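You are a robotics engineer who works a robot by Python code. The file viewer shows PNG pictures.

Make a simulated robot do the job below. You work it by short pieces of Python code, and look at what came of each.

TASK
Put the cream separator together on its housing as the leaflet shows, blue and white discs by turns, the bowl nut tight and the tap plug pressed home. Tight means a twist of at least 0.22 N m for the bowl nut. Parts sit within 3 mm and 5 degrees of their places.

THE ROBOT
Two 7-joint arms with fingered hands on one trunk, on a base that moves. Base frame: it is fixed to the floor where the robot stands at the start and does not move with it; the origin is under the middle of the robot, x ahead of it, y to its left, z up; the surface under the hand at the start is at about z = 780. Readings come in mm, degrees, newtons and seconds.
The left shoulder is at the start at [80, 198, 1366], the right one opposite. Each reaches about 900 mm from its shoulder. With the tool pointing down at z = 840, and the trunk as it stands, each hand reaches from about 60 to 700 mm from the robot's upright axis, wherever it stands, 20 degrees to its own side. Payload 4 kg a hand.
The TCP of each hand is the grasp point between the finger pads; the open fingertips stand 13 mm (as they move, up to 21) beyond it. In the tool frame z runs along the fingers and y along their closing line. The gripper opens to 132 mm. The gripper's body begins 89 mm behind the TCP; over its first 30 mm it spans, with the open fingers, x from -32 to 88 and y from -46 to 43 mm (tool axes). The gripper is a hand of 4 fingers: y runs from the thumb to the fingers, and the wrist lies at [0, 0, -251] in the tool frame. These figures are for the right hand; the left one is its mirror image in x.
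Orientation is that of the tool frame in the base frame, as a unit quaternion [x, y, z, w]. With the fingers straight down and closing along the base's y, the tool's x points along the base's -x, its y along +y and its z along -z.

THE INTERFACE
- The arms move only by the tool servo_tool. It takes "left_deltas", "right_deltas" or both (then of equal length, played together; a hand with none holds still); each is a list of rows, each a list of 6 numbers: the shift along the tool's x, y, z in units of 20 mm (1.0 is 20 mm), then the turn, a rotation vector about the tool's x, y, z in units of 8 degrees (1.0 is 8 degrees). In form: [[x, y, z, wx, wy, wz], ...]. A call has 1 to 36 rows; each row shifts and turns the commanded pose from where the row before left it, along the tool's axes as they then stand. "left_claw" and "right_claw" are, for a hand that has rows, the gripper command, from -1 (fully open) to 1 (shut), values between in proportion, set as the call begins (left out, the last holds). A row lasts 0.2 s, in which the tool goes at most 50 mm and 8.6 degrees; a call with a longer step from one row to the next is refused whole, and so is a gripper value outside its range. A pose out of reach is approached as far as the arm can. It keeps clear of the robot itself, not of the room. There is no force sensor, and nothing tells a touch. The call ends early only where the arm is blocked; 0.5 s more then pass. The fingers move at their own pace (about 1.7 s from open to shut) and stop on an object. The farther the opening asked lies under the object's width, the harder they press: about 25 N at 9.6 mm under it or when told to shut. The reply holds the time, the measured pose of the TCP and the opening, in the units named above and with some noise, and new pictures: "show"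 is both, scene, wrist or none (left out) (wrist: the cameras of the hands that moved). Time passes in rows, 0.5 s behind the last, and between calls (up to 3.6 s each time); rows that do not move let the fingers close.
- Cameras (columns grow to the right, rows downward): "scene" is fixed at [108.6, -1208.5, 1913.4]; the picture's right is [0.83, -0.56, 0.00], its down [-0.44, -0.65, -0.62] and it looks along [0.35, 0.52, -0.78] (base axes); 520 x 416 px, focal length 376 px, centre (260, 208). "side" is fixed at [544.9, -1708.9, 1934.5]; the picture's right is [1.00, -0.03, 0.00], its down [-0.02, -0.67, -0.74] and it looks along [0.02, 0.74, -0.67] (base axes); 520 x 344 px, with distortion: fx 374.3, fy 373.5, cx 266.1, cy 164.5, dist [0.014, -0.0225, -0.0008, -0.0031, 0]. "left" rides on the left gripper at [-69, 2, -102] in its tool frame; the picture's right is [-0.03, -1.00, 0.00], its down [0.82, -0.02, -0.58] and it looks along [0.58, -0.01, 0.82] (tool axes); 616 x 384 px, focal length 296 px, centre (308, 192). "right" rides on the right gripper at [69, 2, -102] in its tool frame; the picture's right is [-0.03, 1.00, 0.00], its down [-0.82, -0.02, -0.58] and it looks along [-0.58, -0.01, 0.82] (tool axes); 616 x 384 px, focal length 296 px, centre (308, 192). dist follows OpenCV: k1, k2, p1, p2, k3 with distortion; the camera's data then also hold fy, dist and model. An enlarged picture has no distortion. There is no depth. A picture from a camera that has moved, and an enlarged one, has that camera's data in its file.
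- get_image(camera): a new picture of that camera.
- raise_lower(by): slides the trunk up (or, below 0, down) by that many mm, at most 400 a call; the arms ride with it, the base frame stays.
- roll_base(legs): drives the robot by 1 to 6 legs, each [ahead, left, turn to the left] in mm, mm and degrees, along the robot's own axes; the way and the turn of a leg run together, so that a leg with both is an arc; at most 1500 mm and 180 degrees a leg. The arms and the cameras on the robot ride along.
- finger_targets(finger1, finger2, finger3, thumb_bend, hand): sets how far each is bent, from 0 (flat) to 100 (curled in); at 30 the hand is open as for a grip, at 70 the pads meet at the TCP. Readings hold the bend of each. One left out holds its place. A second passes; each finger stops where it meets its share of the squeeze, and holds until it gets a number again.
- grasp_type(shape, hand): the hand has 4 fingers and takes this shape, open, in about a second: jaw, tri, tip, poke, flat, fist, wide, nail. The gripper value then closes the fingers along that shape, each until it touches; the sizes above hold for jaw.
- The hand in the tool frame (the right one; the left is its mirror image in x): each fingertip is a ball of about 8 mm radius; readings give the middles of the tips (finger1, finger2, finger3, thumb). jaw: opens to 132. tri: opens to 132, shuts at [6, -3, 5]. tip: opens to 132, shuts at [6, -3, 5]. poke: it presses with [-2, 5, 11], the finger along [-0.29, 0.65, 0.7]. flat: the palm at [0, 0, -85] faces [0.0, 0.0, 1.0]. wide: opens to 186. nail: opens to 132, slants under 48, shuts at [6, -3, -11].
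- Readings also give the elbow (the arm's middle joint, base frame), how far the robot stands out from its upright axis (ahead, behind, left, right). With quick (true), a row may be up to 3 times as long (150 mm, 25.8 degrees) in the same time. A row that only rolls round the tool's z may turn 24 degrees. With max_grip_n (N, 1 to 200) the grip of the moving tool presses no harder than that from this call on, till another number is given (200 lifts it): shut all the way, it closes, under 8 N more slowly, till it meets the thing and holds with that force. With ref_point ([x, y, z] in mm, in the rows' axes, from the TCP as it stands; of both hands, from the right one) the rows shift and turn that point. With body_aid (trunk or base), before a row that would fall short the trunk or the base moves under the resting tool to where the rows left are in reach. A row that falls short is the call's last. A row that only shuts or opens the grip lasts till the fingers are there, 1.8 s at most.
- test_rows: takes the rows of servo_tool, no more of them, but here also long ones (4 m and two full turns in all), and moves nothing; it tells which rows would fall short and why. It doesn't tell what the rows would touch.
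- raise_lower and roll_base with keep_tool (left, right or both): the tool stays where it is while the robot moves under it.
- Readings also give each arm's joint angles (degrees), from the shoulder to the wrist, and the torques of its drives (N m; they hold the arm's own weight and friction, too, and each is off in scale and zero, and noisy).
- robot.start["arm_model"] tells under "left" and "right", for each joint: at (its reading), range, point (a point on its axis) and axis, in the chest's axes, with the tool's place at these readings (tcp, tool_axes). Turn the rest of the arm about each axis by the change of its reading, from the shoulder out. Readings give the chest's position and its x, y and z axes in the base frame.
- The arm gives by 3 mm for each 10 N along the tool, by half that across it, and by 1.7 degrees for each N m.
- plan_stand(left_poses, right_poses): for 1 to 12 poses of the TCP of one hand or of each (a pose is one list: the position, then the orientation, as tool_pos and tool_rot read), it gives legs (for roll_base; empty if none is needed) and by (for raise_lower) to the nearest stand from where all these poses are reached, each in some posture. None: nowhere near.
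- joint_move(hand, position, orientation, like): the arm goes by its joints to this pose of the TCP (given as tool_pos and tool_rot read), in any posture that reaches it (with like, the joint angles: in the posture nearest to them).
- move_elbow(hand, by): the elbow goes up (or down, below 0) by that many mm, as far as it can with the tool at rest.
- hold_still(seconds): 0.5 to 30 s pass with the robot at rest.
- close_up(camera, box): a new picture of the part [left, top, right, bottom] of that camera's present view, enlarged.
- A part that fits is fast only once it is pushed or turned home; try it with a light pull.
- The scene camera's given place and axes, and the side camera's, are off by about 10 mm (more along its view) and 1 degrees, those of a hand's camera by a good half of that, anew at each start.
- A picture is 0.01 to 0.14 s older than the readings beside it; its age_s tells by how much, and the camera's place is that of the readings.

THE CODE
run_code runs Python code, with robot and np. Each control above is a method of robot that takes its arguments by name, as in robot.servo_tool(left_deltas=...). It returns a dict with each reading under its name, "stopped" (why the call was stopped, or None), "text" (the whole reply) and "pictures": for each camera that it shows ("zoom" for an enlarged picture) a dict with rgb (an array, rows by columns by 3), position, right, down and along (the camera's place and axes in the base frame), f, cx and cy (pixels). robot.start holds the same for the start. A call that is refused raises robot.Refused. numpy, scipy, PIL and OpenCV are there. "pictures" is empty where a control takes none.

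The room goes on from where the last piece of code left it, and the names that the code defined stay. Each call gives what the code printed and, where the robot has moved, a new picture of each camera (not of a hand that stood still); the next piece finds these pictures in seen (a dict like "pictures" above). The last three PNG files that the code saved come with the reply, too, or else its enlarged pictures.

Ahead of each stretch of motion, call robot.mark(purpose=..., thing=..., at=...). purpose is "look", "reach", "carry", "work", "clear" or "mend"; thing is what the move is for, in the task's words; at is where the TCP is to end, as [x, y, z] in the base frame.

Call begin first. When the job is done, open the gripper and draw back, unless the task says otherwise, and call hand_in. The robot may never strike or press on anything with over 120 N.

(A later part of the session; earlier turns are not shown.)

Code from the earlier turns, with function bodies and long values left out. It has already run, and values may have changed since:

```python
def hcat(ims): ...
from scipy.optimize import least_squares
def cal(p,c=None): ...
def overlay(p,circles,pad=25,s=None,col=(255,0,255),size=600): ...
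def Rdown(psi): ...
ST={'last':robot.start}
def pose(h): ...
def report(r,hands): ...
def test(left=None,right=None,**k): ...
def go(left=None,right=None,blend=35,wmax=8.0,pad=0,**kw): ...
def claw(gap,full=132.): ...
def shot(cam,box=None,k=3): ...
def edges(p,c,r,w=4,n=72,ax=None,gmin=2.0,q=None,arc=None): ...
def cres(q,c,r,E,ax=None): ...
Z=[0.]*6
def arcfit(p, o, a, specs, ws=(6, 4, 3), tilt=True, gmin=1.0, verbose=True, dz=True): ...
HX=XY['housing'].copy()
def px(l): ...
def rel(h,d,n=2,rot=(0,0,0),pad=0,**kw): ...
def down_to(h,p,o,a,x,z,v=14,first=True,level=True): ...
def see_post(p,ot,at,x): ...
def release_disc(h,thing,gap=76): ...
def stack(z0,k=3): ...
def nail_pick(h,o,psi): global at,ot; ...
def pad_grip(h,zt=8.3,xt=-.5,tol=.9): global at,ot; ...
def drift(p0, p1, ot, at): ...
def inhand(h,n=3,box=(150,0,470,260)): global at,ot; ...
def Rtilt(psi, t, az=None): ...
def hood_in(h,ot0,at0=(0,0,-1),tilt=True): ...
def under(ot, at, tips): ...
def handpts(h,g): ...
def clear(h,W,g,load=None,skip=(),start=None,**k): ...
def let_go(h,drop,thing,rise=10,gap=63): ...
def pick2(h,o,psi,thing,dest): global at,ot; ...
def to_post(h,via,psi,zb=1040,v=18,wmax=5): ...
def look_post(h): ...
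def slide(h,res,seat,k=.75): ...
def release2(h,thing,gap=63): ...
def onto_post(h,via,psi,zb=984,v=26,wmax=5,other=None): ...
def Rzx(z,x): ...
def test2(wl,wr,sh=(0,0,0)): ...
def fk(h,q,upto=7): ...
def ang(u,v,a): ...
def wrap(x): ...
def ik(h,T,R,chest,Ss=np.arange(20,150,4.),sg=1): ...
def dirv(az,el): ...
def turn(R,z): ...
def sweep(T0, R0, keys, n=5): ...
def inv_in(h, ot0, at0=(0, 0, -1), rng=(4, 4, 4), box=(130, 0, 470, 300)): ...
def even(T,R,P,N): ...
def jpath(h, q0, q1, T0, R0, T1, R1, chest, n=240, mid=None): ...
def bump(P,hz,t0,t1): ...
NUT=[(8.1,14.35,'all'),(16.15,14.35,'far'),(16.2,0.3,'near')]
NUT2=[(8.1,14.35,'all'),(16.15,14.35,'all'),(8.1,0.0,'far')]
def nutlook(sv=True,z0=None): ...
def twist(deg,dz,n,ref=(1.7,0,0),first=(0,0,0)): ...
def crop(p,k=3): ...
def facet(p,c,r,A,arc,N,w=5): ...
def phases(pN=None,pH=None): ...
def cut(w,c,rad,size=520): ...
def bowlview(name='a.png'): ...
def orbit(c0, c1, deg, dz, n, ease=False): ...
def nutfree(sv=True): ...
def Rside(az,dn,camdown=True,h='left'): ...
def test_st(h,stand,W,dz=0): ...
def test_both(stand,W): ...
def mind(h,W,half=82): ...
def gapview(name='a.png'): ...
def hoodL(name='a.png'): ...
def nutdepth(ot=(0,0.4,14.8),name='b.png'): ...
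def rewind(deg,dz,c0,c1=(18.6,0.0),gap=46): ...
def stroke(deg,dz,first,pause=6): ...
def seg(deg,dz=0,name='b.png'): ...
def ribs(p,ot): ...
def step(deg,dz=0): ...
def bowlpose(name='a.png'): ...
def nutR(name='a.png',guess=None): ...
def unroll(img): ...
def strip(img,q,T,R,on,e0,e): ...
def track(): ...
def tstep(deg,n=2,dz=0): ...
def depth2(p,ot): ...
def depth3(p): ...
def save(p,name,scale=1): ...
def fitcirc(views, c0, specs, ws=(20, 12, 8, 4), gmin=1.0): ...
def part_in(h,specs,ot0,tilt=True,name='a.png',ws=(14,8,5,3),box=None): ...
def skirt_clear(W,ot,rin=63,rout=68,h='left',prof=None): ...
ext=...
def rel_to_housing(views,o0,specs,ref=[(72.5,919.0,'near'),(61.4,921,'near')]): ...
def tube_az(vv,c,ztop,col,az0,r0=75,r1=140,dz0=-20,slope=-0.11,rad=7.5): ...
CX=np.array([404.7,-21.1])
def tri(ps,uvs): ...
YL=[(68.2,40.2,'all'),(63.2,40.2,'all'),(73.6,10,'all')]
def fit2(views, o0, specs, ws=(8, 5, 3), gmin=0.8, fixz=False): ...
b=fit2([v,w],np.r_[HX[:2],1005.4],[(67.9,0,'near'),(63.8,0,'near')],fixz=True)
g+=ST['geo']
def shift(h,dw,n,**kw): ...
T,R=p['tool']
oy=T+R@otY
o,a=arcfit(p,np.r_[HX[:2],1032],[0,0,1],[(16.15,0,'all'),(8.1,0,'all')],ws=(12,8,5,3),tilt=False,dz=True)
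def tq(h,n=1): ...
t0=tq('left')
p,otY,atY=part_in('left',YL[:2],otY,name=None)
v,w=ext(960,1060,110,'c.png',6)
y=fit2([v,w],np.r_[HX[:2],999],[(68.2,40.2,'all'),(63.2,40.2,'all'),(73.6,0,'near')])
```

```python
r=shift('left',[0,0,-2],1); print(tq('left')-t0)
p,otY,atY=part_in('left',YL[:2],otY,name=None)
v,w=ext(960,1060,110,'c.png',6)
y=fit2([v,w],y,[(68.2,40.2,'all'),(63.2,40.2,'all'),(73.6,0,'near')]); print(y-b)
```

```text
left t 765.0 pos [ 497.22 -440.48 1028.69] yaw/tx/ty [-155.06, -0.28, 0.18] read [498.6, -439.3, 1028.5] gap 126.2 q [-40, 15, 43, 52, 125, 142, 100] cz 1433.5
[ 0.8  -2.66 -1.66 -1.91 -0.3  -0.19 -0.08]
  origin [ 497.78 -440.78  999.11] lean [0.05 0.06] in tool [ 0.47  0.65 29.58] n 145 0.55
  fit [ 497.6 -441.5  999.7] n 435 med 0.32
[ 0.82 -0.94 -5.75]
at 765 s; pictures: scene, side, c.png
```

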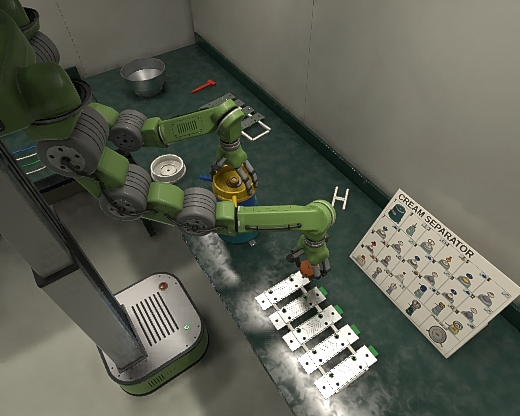

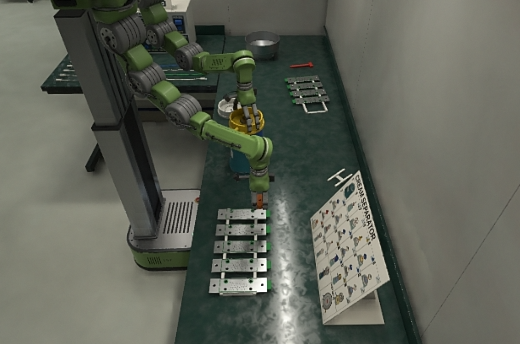

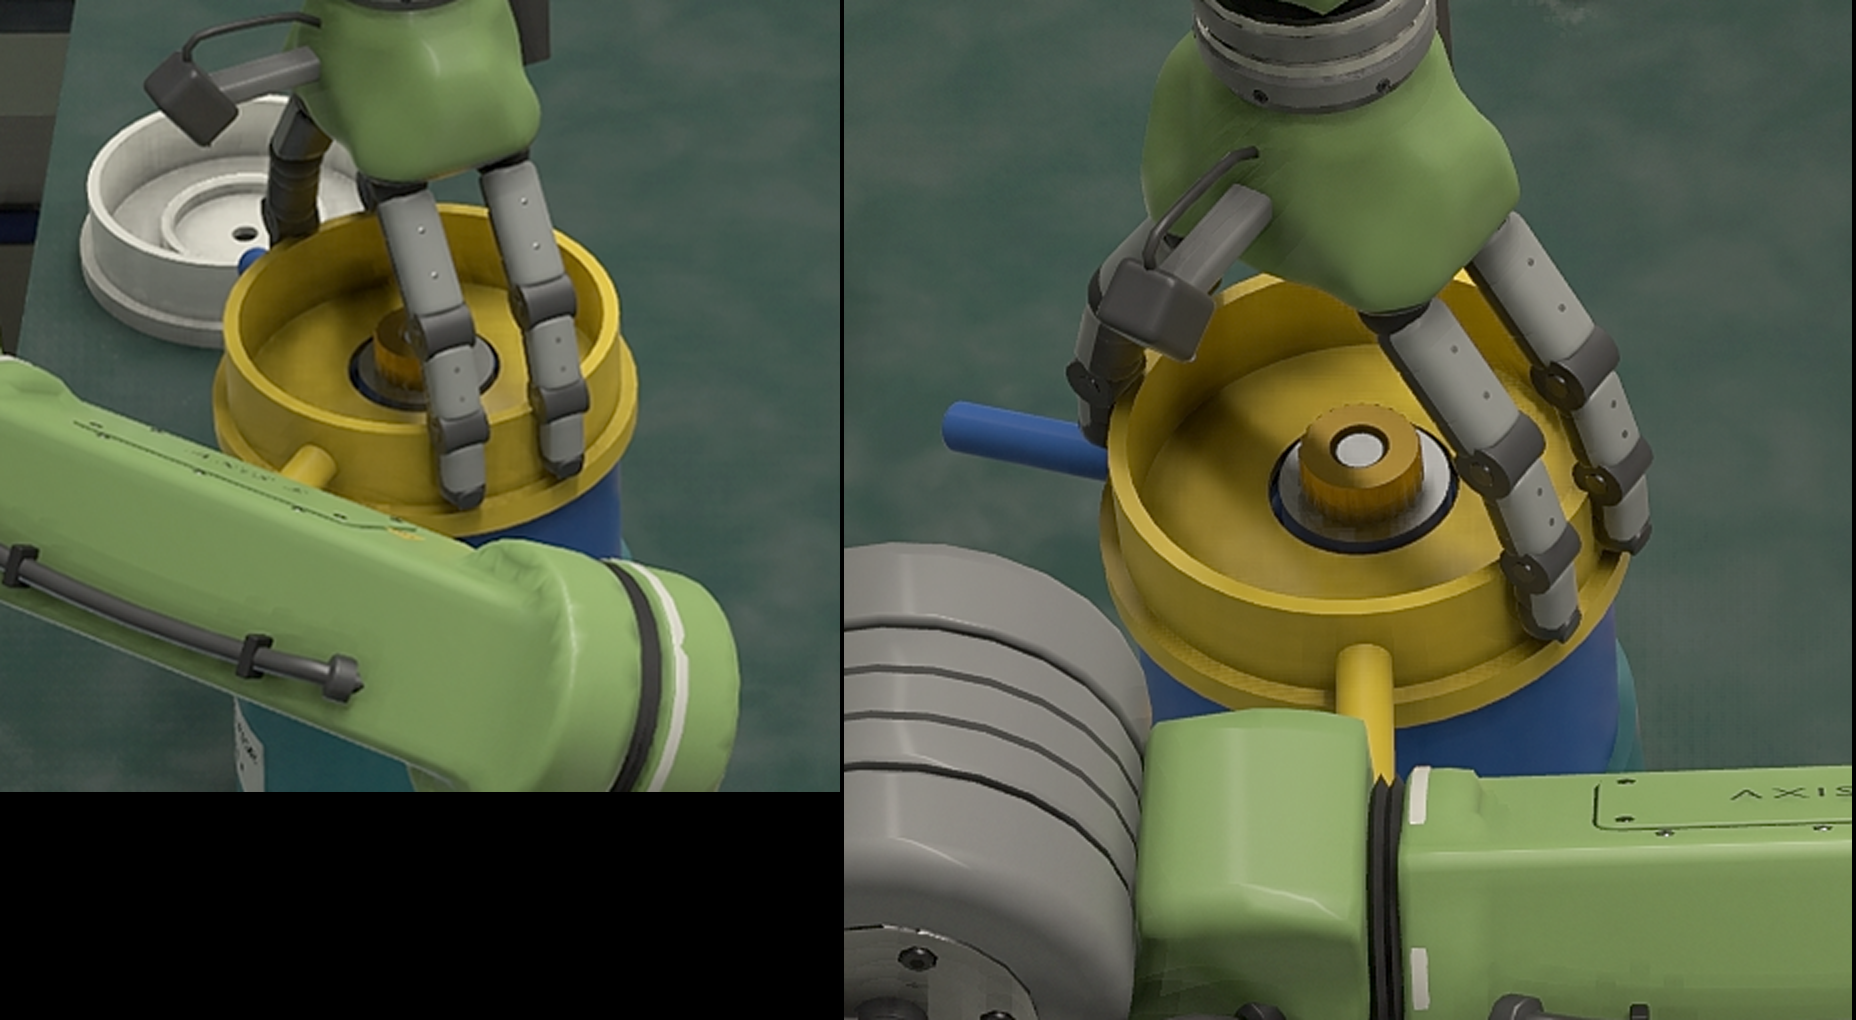

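```python
YZ=y[2]+40.2
T,R=pose('left')
robot.mark(purpose='clear',thing='yellow spout',at=[float(T[0]),float(T[1]),1085.])
r=robot.servo_tool(left_deltas=[[0,0,-.05,0,0,0]]+[Z]*2,left_claw=claw(162,186)); report(r,['left'])
WL=[(np.r_[T[:2],1088.],Rdown(205),16,20),([440,-190,1075],Rdown(205),36,80),([CX[0],CX[1],900],Rdown(205),34,30),([CX[0],CX[1],864],Rdown(205),16)]
robot.mark(purpose='reach',thing='float chamber',at=[float(CX[0]),float(CX[1]),809.])
if test(left=WL): r=go(left=WL)
p=shot('left',None,3); CL=[(68.1,40.2,'all'),(62.9,40.2,'all')]
o,a=arcfit(p,[CX[0],CX[1],779],[0,0,1],CL,ws=(14,8,5,3),tilt=False,gmin=.6); CO=o.copy(); save(overlay(p,ST['geo'],pad=200,size=1200),'a.png'); pC=p
v,w=ext(960,1060,150,'c.png',5)
y=fit2([v,w],y,[(68.2,40.2,'all'),(63.2,40.2,'all'),(73.6,0,'near')])
```

```text
left t 766.2 pos [ 498.6  -440.46 1027.08] yaw/tx/ty [-155.02, -0.17, -0.07] read [497.5, -439.0, 1026.9] gap 147.5 q [-40, 15, 43, 52, 125, 141, 100] cz 1433.6
21 rows: every row is in reach
STOPPED stopped in row 17 (left hand): the arm was blocked (arm near the robot's body); the commanded pose is now the measured one
["stopped in row 17 (left hand): the arm was blocked (arm near the robot's body); the commanded pose is now the measured one"]
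left t 770.2 pos [419.91 -88.67 968.24] yaw/tx/ty [-155.14, -0.26, -0.16] read [419.4, -89.2, 968.0] gap 164.5 q [5, -42, 73, 74, 132, 133, 61] cz 1428.5
  origin [405.11 -20.81 778.74] lean [-0.  0.] n 174 med 0.24
  fit [ 497.6 -440.9  999.4] n 622 med 0.26
at 770 s; pictures: scene, left, side, a.png, c.png
```

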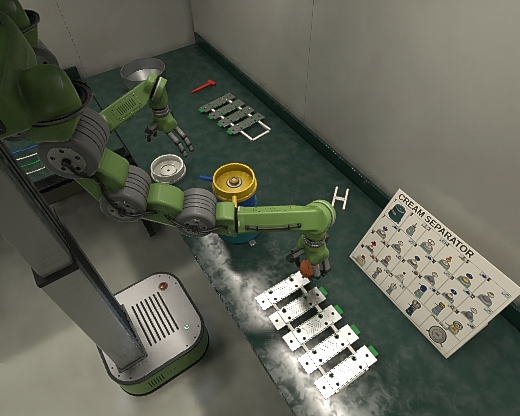

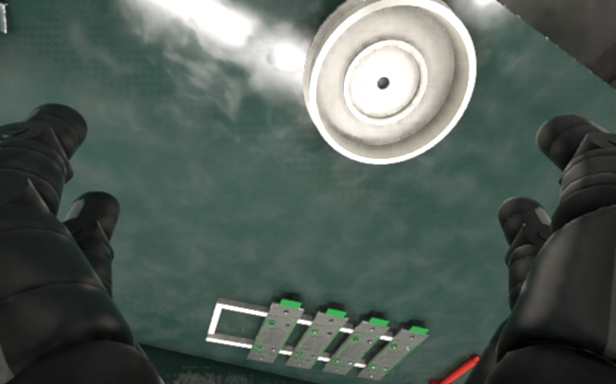

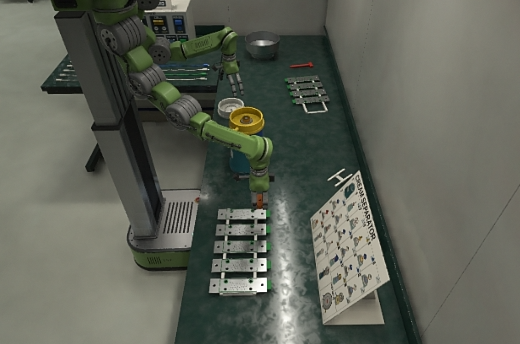

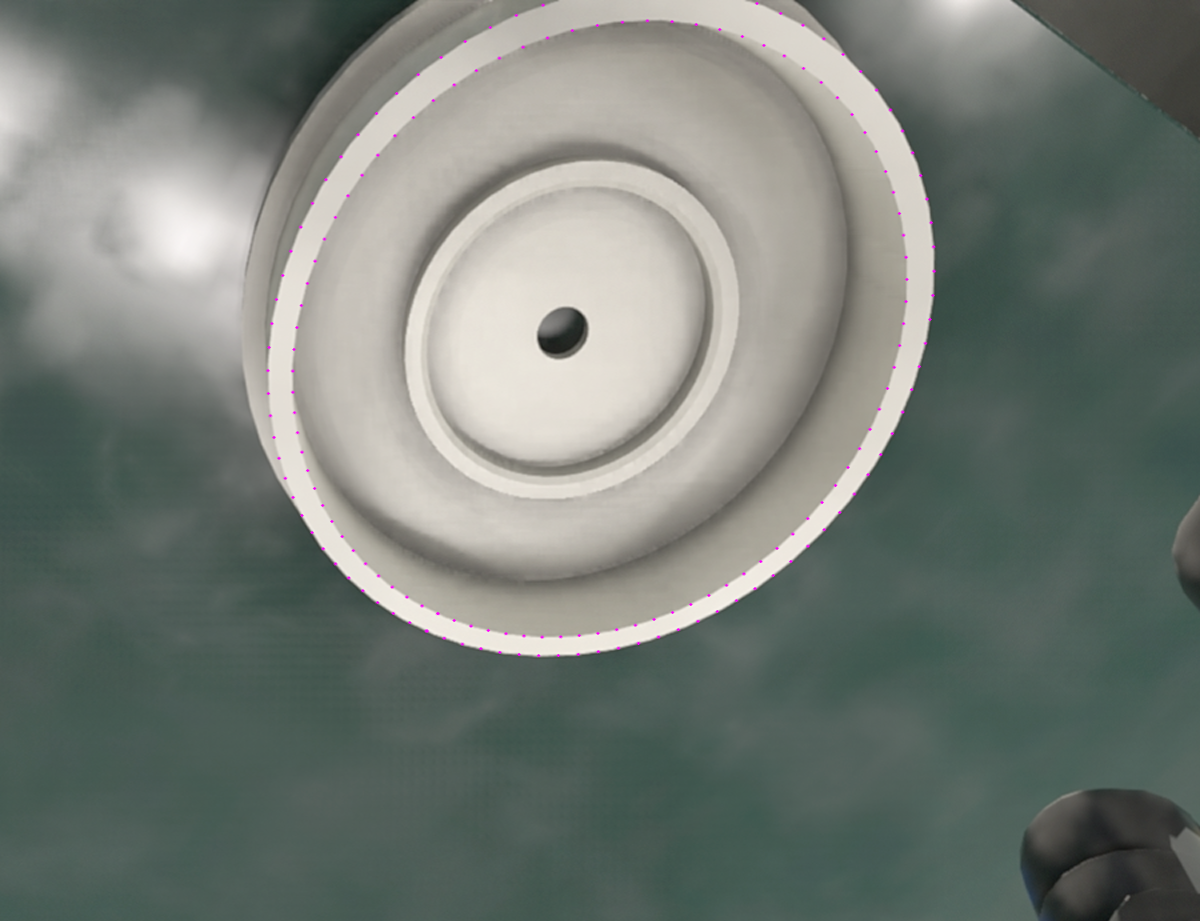

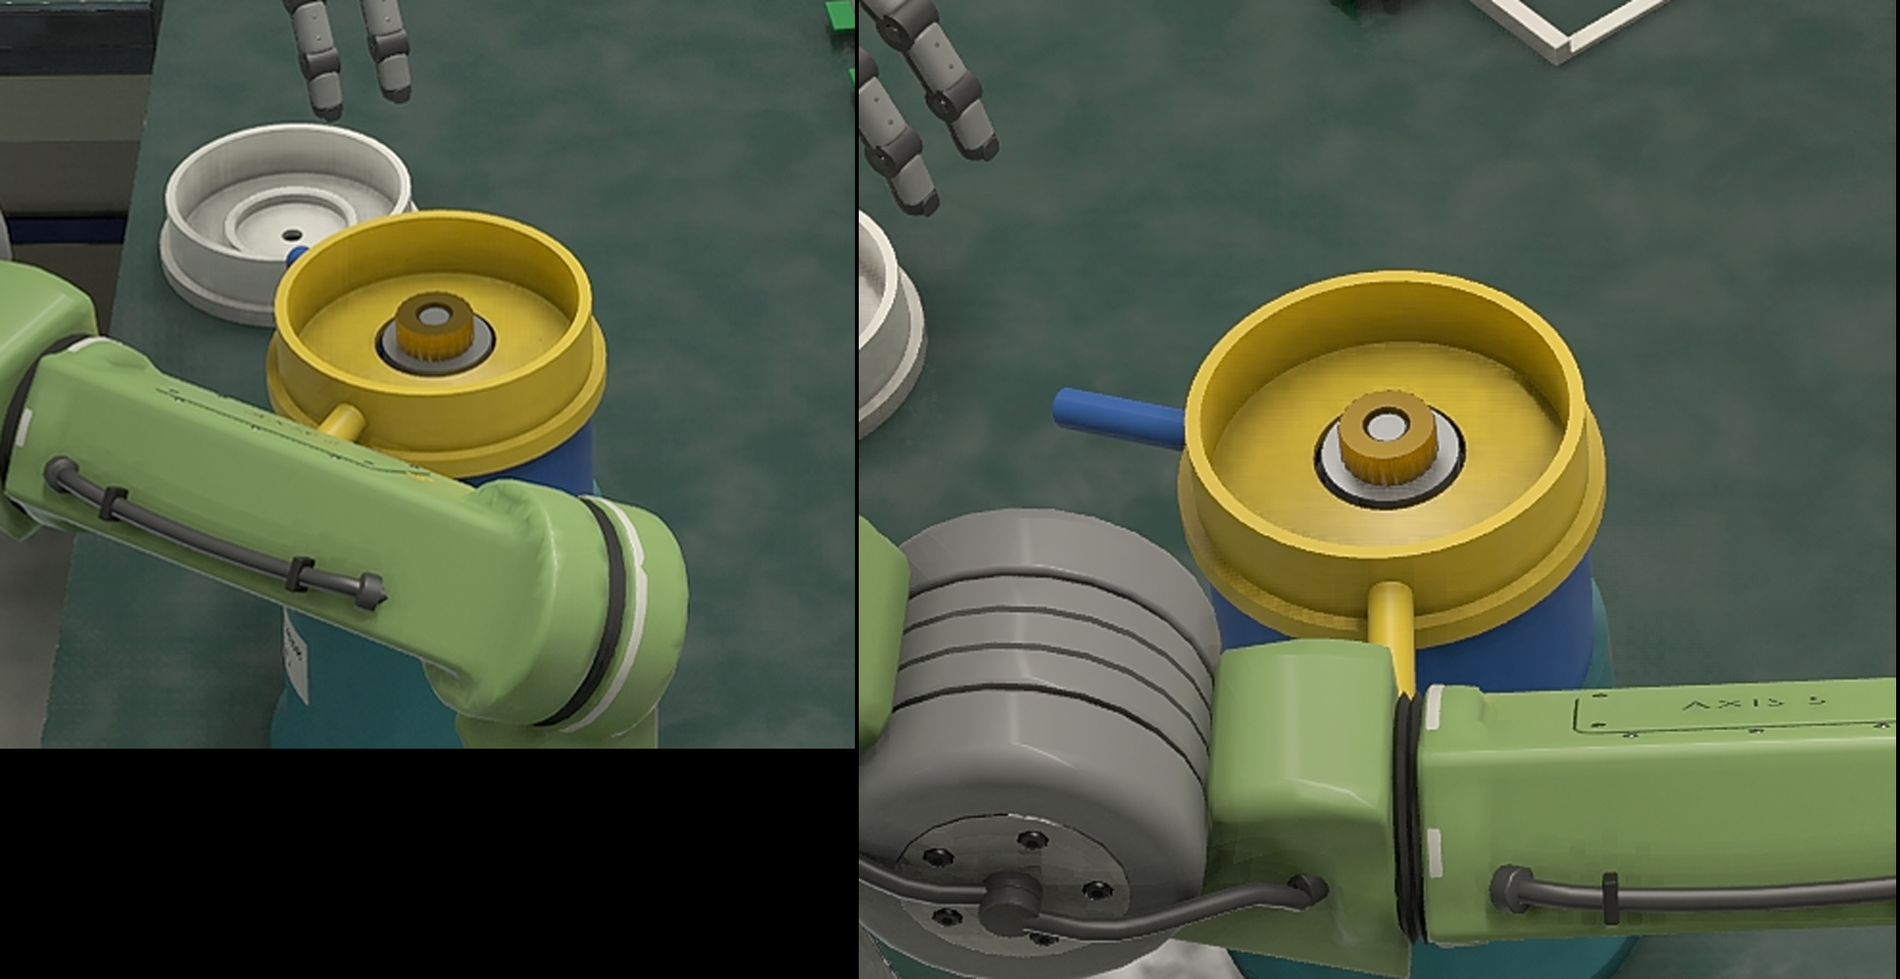

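```python
r=ST['last']; print(r['left_elbow'],r['left_joint angles'],r['chest position'],r['stands out'])
ch=np.array(r['chest position'])
for P_ in [(420,-89,968),(405,-21,968),(405,-21,900),(405,-21,864),(405,-21,809),(440,-50,900),(470,-100,950),(500,-200,1050),(520,-250,1090)]:
    m=ik('left',np.array(P_,float),Rdown(205),ch); print(P_,np.round(m[0],1),np.round(m[1]).tolist(),np.round(m[2]))
print(test(left=[([CX[0],CX[1],900],Rdown(205),24,30),([CX[0],CX[1],809],Rdown(205),16)]))
print(test(left=[([435,-55,900],Rdown(205),24,30),([CX[0],CX[1],860],Rdown(205),16),([CX[0],CX[1],809],Rdown(205),16)]))
save(hcat([shot('scene',[0,0,220,220],4)['rgb'],shot('side',[80,0,300,200],4)['rgb']]),'a.png')
```

```text
[114.5, -114.2, 1177.5] [4.8, -42.3, 73.3, 73.7, 131.5, 132.6, 61.4] [33.2, -312.3, 1428.5] [572.0, 275.0, 322.0, 548.0]
(420, -89, 968) 25.6 [5.0, -36.0, 62.0, 81.0, 127.0, 138.0, 58.0] 1158.0
(405, -21, 968) 25.6 [17.0, -36.0, 62.0, 82.0, 127.0, 138.0, 45.0] 1158.0
(405, -21, 900) 31.9 [17.0, -20.0, 30.0, 95.0, 132.0, 131.0, 50.0] 1111.0
(405, -21, 864) 27.7 [17.0, -12.0, 13.0, 100.0, 136.0, 125.0, 54.0] 1097.0
(405, -21, 809) 18.1 [17.0, -17.0, 24.0, 81.0, 146.0, 107.0, 64.0] 1106.0
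(440, -50, 900) 31.9 [11.0, -15.0, 28.0, 91.0, 132.0, 131.0, 56.0] 1111.0
(470, -100, 950) 31.9 [2.0, -25.0, 61.0, 68.0, 132.0, 131.0, 65.0] 1161.0
(500, -200, 1050) 14.0 [-12.0, -21.0, 81.0, 52.0, 121.0, 147.0, 68.0] 1219.0
(520, -250, 1090) 6.9 [-18.0, -9.0, 79.0, 46.0, 112.0, 157.0, 65.0] 1239.0
11 rows: every row is in reach
True
11 rows: every row is in reach
True
at 770 s; pictures: scene, side, a.png
```

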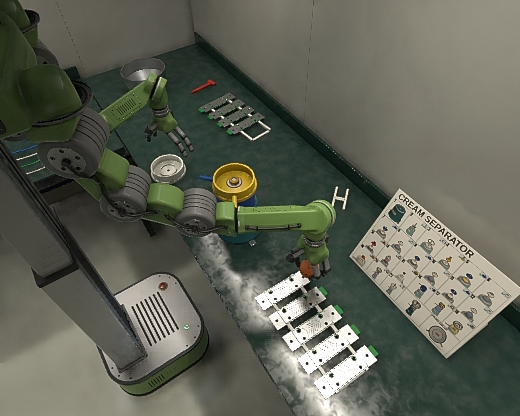

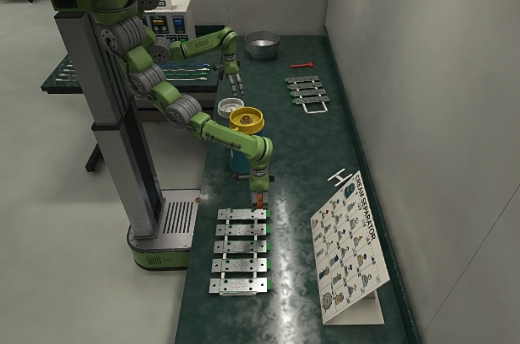

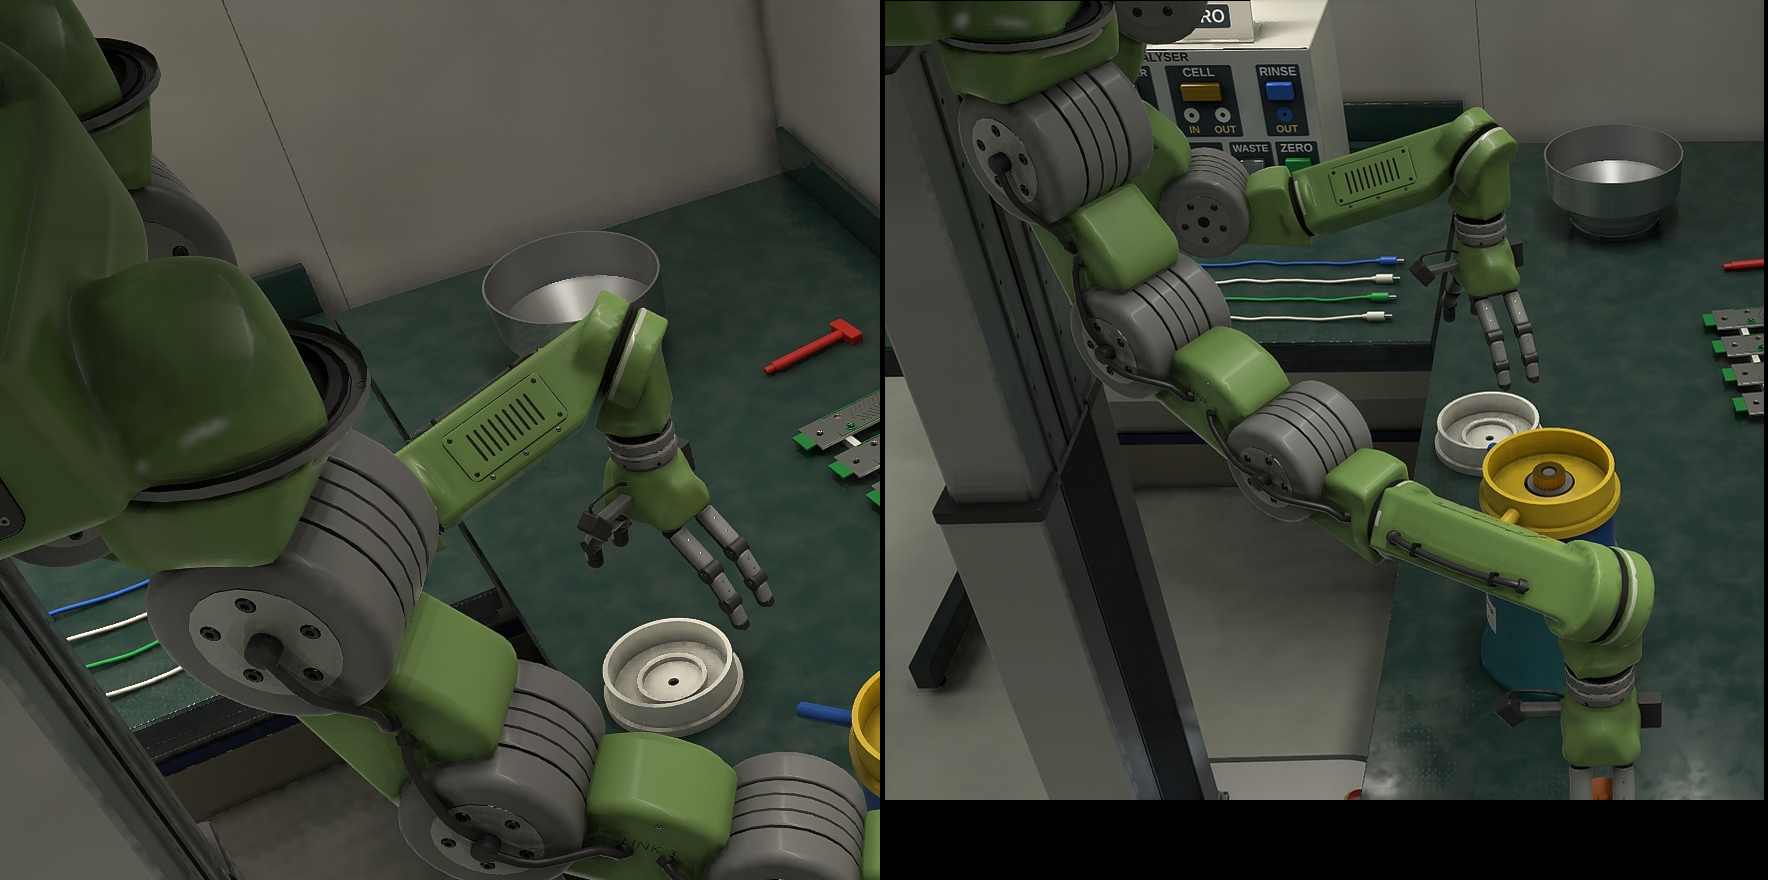

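```python
WL=[([438,-55,900],Rdown(205),18,30),([CO[0],CO[1],858],Rdown(205),14)]
robot.mark(purpose='reach',thing='float chamber',at=[float(CO[0]),float(CO[1]),809.])
r=go(left=WL); print(r['left_elbow'])
p=shot('left',None,3)
o,a=arcfit(p,CO,[0,0,1],CL,ws=(14,8,5,3),tilt=False,gmin=.6); CO=o.copy(); save(overlay(p,ST['geo'],pad=200,size=1200),'a.png'); pC2=p
x=fitcirc([pC,pC2],CO,[[68.1,819.2,'all'],[62.9,819.2,'all'],[36.5,798,'all'],[33,798,'all'],[32,792,'far'],[5.5,792,'all'],[62.9,792,'far']],ws=(8,5,3),gmin=.5)
save(hcat([overlay(pC,ST['geo'],size=900),overlay(pC2,ST['geo'],size=900)]),'b.png')
```

```text
left t 773.2 pos [405.63 -21.79 859.88] yaw/tx/ty [-155.25, 0.06, -0.17] read [405.5, -23.4, 859.8] gap 164.5 q [17, -34, 55, 70, 145, 110, 62] cz 1427.0
[111.4, -114.4, 1146.3]
  origin [404.47 -20.42 779.41] lean [0. 0.] n 146 med 0.25
  xy [405.2 -20.1] r,z [[68.7, 818.2], [63.5, 818.1], [37.4, 795.5], [32.3, 793.9], [32.1, 794.3], [5.9, 787.3], [63.8, 787.1]] med 0.45 1164
at 773 s; pictures: scene, left, side, a.png, b.png
```

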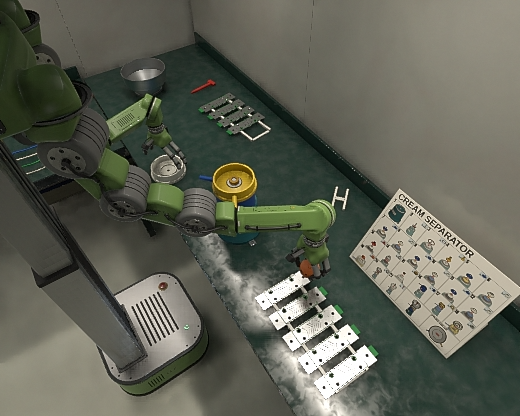

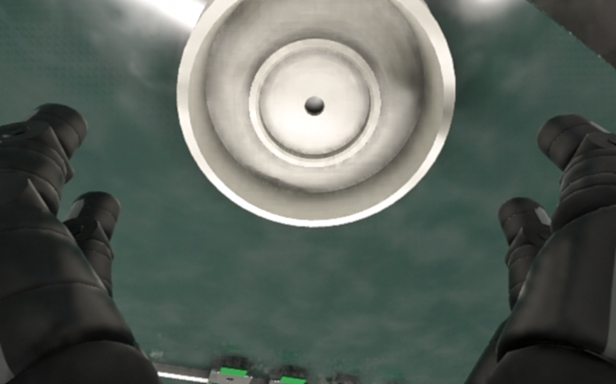

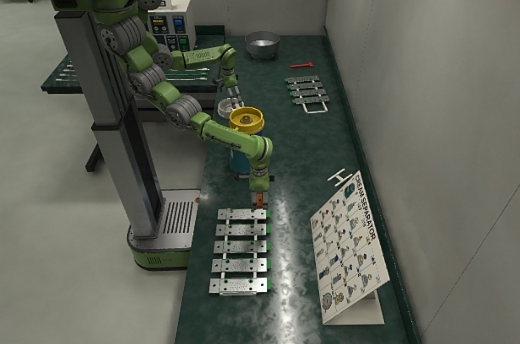

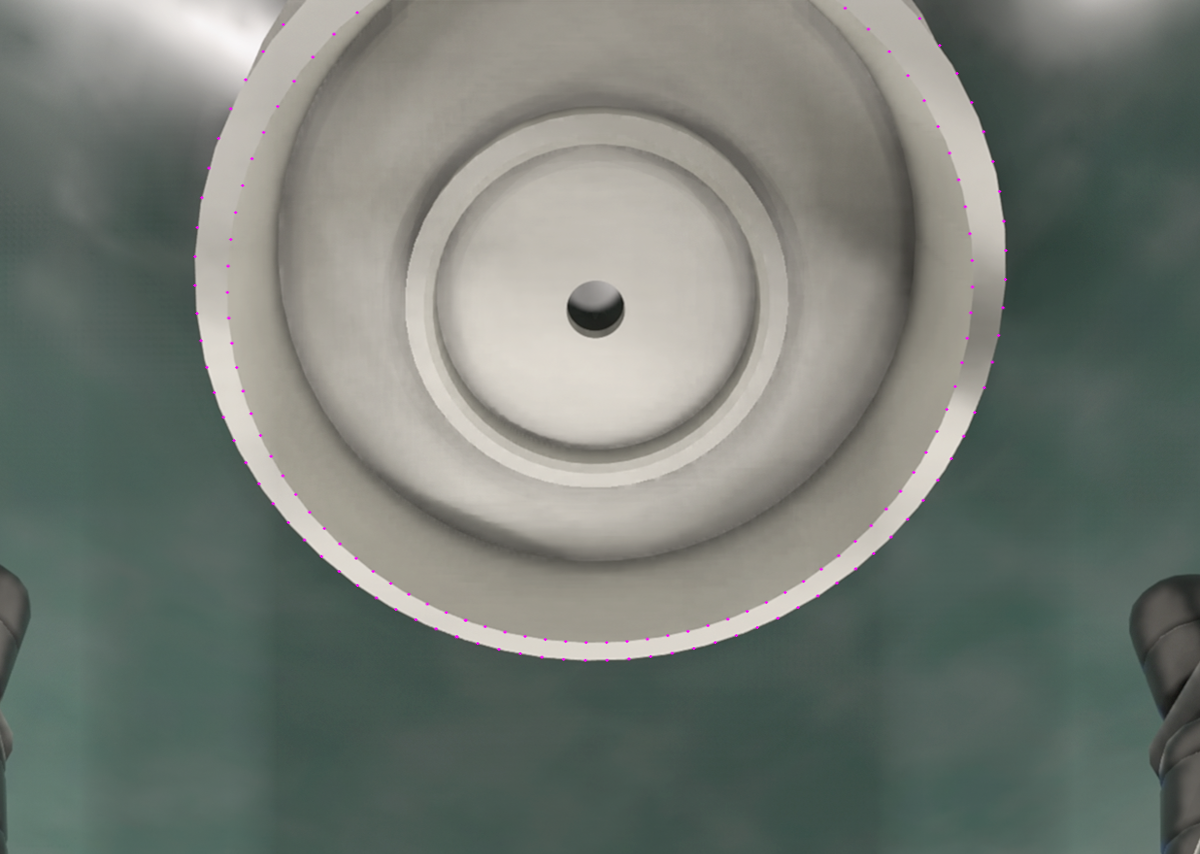

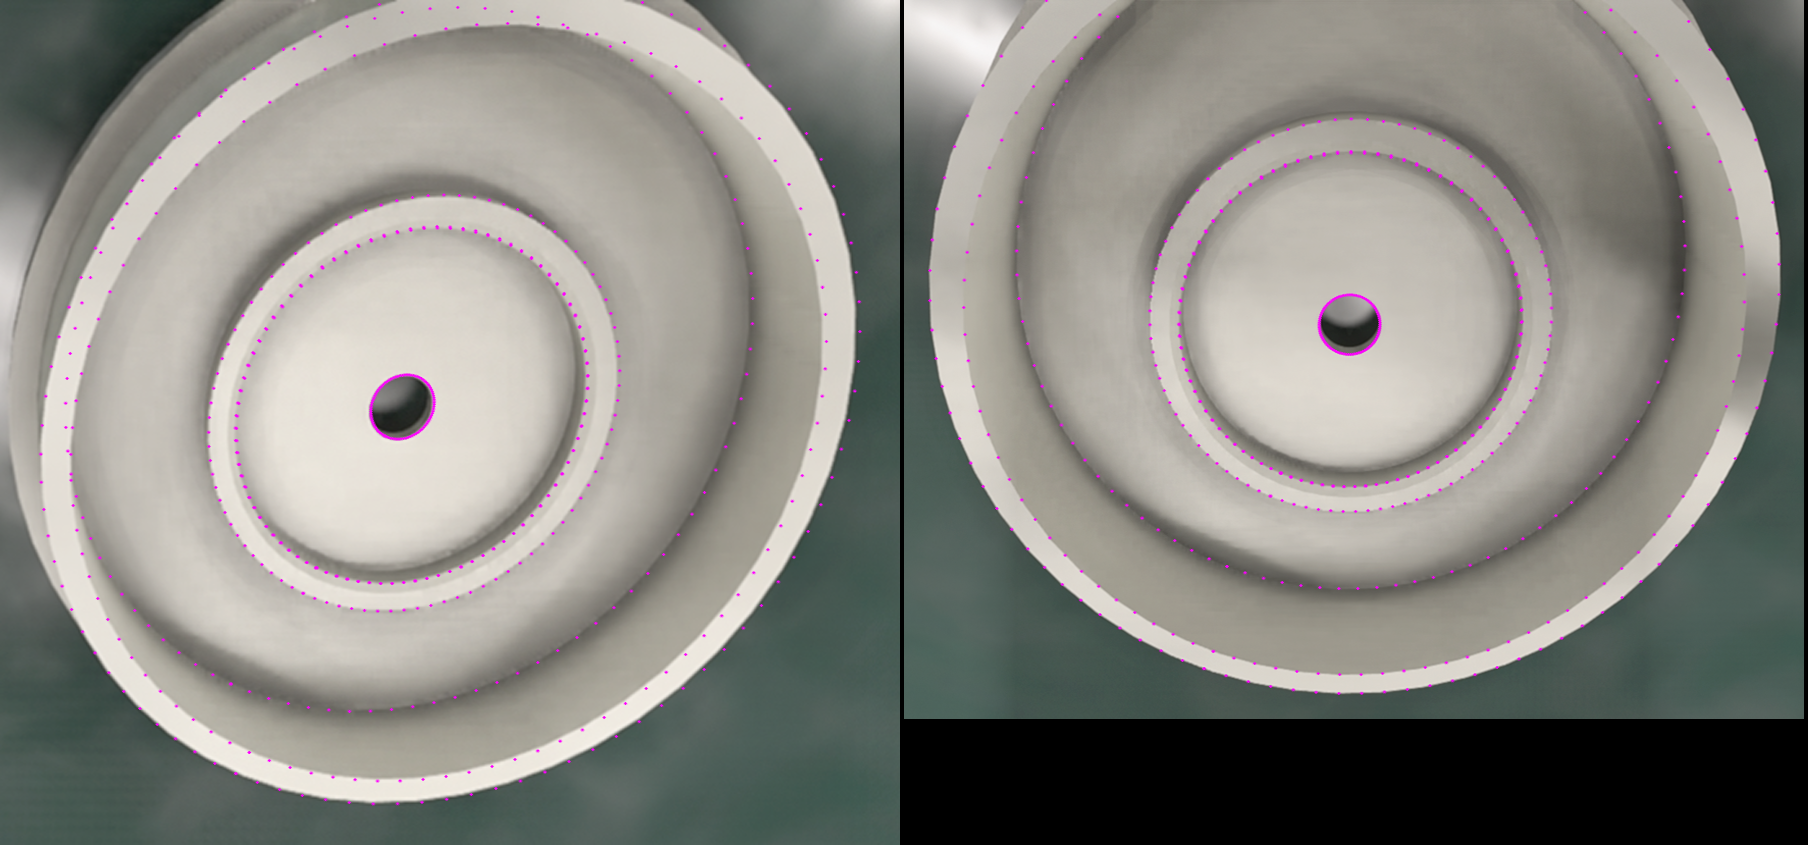

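```python
TL=np.r_[CO[:2],809.3]
r=go(left=[(TL+[0,0,20],Rdown(205),14,5),(TL,Rdown(205),9)])
p,ot,at=part_in('left',CL,[0,0,30],tilt=False,name=None)
d=np.array([ot[0],ot[1],ot[2]-29.8]); print(d)
if np.linalg.norm(d)<5:
    r=robot.servo_tool(left_deltas=[np.r_[d/20,0,0,0].tolist()]+[Z]*4,left_claw=claw(112,186)); report(r,['left']); print(r['left_fingertips'])
p,otC,atC=part_in('left',CL,[0,0,30],name='a.png')
```

```text
left t 774.8 pos [405.45 -18.7  810.89] yaw/tx/ty [-154.71, -0.05, -0.1] read [405.9, -21.0, 809.2] gap 164.5 q [18, -28, 47, 65, 149, 100, 67] cz 1427.0
  origin [404.79 -18.77 779.92] lean [0.04 0.02] in tool [-0.58 -0.25 30.97] n 150 0.27
[-0.58 -0.25  1.17]
left t 776.2 pos [405.22 -19.11 809.73] yaw/tx/ty [-154.75, 0.04, -0.2] read [404.6, -21.0, 809.9] gap 125.6 q [18, -28, 47, 65, 149, 100, 66] cz 1427.0
[[-18.2, 69.8, 5.9], [18.8, 70.3, 4.4], [17.5, -72.1, 4.5], [-19.0, -74.3, 3.9]]
  origin [404.22 -18.25 780.03] lean [0.01 0.01] in tool [-0.52 -1.31 29.7 ] n 139 0.24
at 776 s; pictures: scene, left, side, a.png
```

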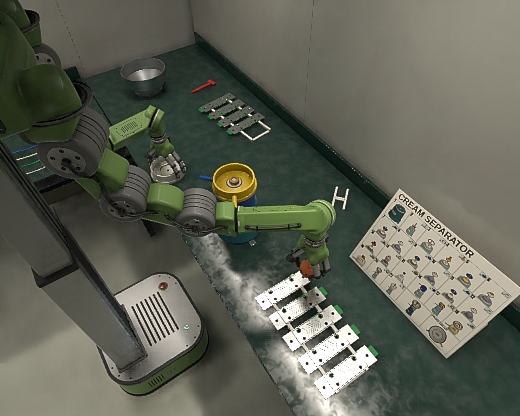

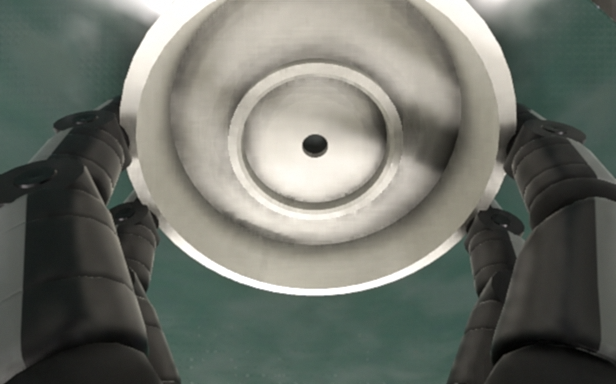

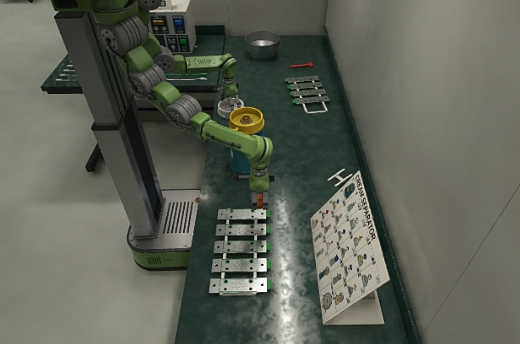

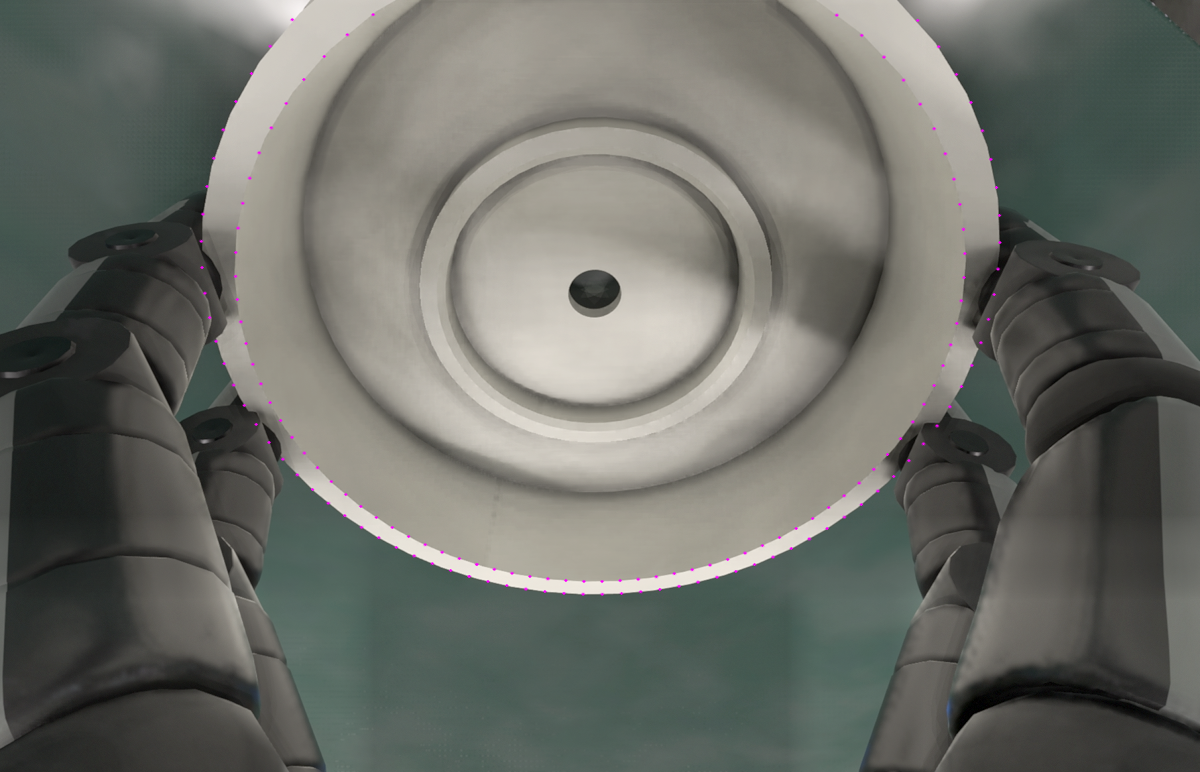

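```python
Rp=Rdown(205); Tp=np.r_[497.6,-440.9,1046.]-Rp@otC
WL=[([412,-20,850],Rp,14,20),([530,-100,950],Rp,28,60),([560,-240,1092],Rp,30,50),(Tp+[0,0,14],Rp,26,10),(Tp,Rp,9)]
robot.mark(purpose='carry',thing='float chamber',at=[497.6,-441.,1063.])
if test(left=WL): r=go(left=WL)
p,otC,atC=part_in('left',CL,otC,name='a.png')
v,w=ext(1000,1100,110,'c.png',6)
c=fit2([v,w],np.r_[497.6,-440.9,1046],[(68.1,40.2,'all'),(62.9,40.2,'all'),(73.6,0,'near')]); print(c-y); save(hcat([overlay(v,ST['geo'],size=900),overlay(w,ST['geo'],size=900)]),'b.png')
```

```text
26 rows: every row is in reach
left t 782.0 pos [ 498.69 -444.23 1073.15] yaw/tx/ty [-154.98, -0.11, 0.49] read [498.4, -444.2, 1072.6] gap 126.2 q [-41, 14, 56, 42, 121, 146, 97] cz 1434.2
  origin [ 498.22 -443.92 1042.97] lean [ 0.03 -0.5 ] in tool [-0.35 -0.22 30.19] n 142 0.25
  fit [ 497.4 -444.8 1043.1] n 517 med 0.27
[-0.2  -3.87 43.7 ]
at 782 s; pictures: scene, left, side, a.png, c.png, b.png
```

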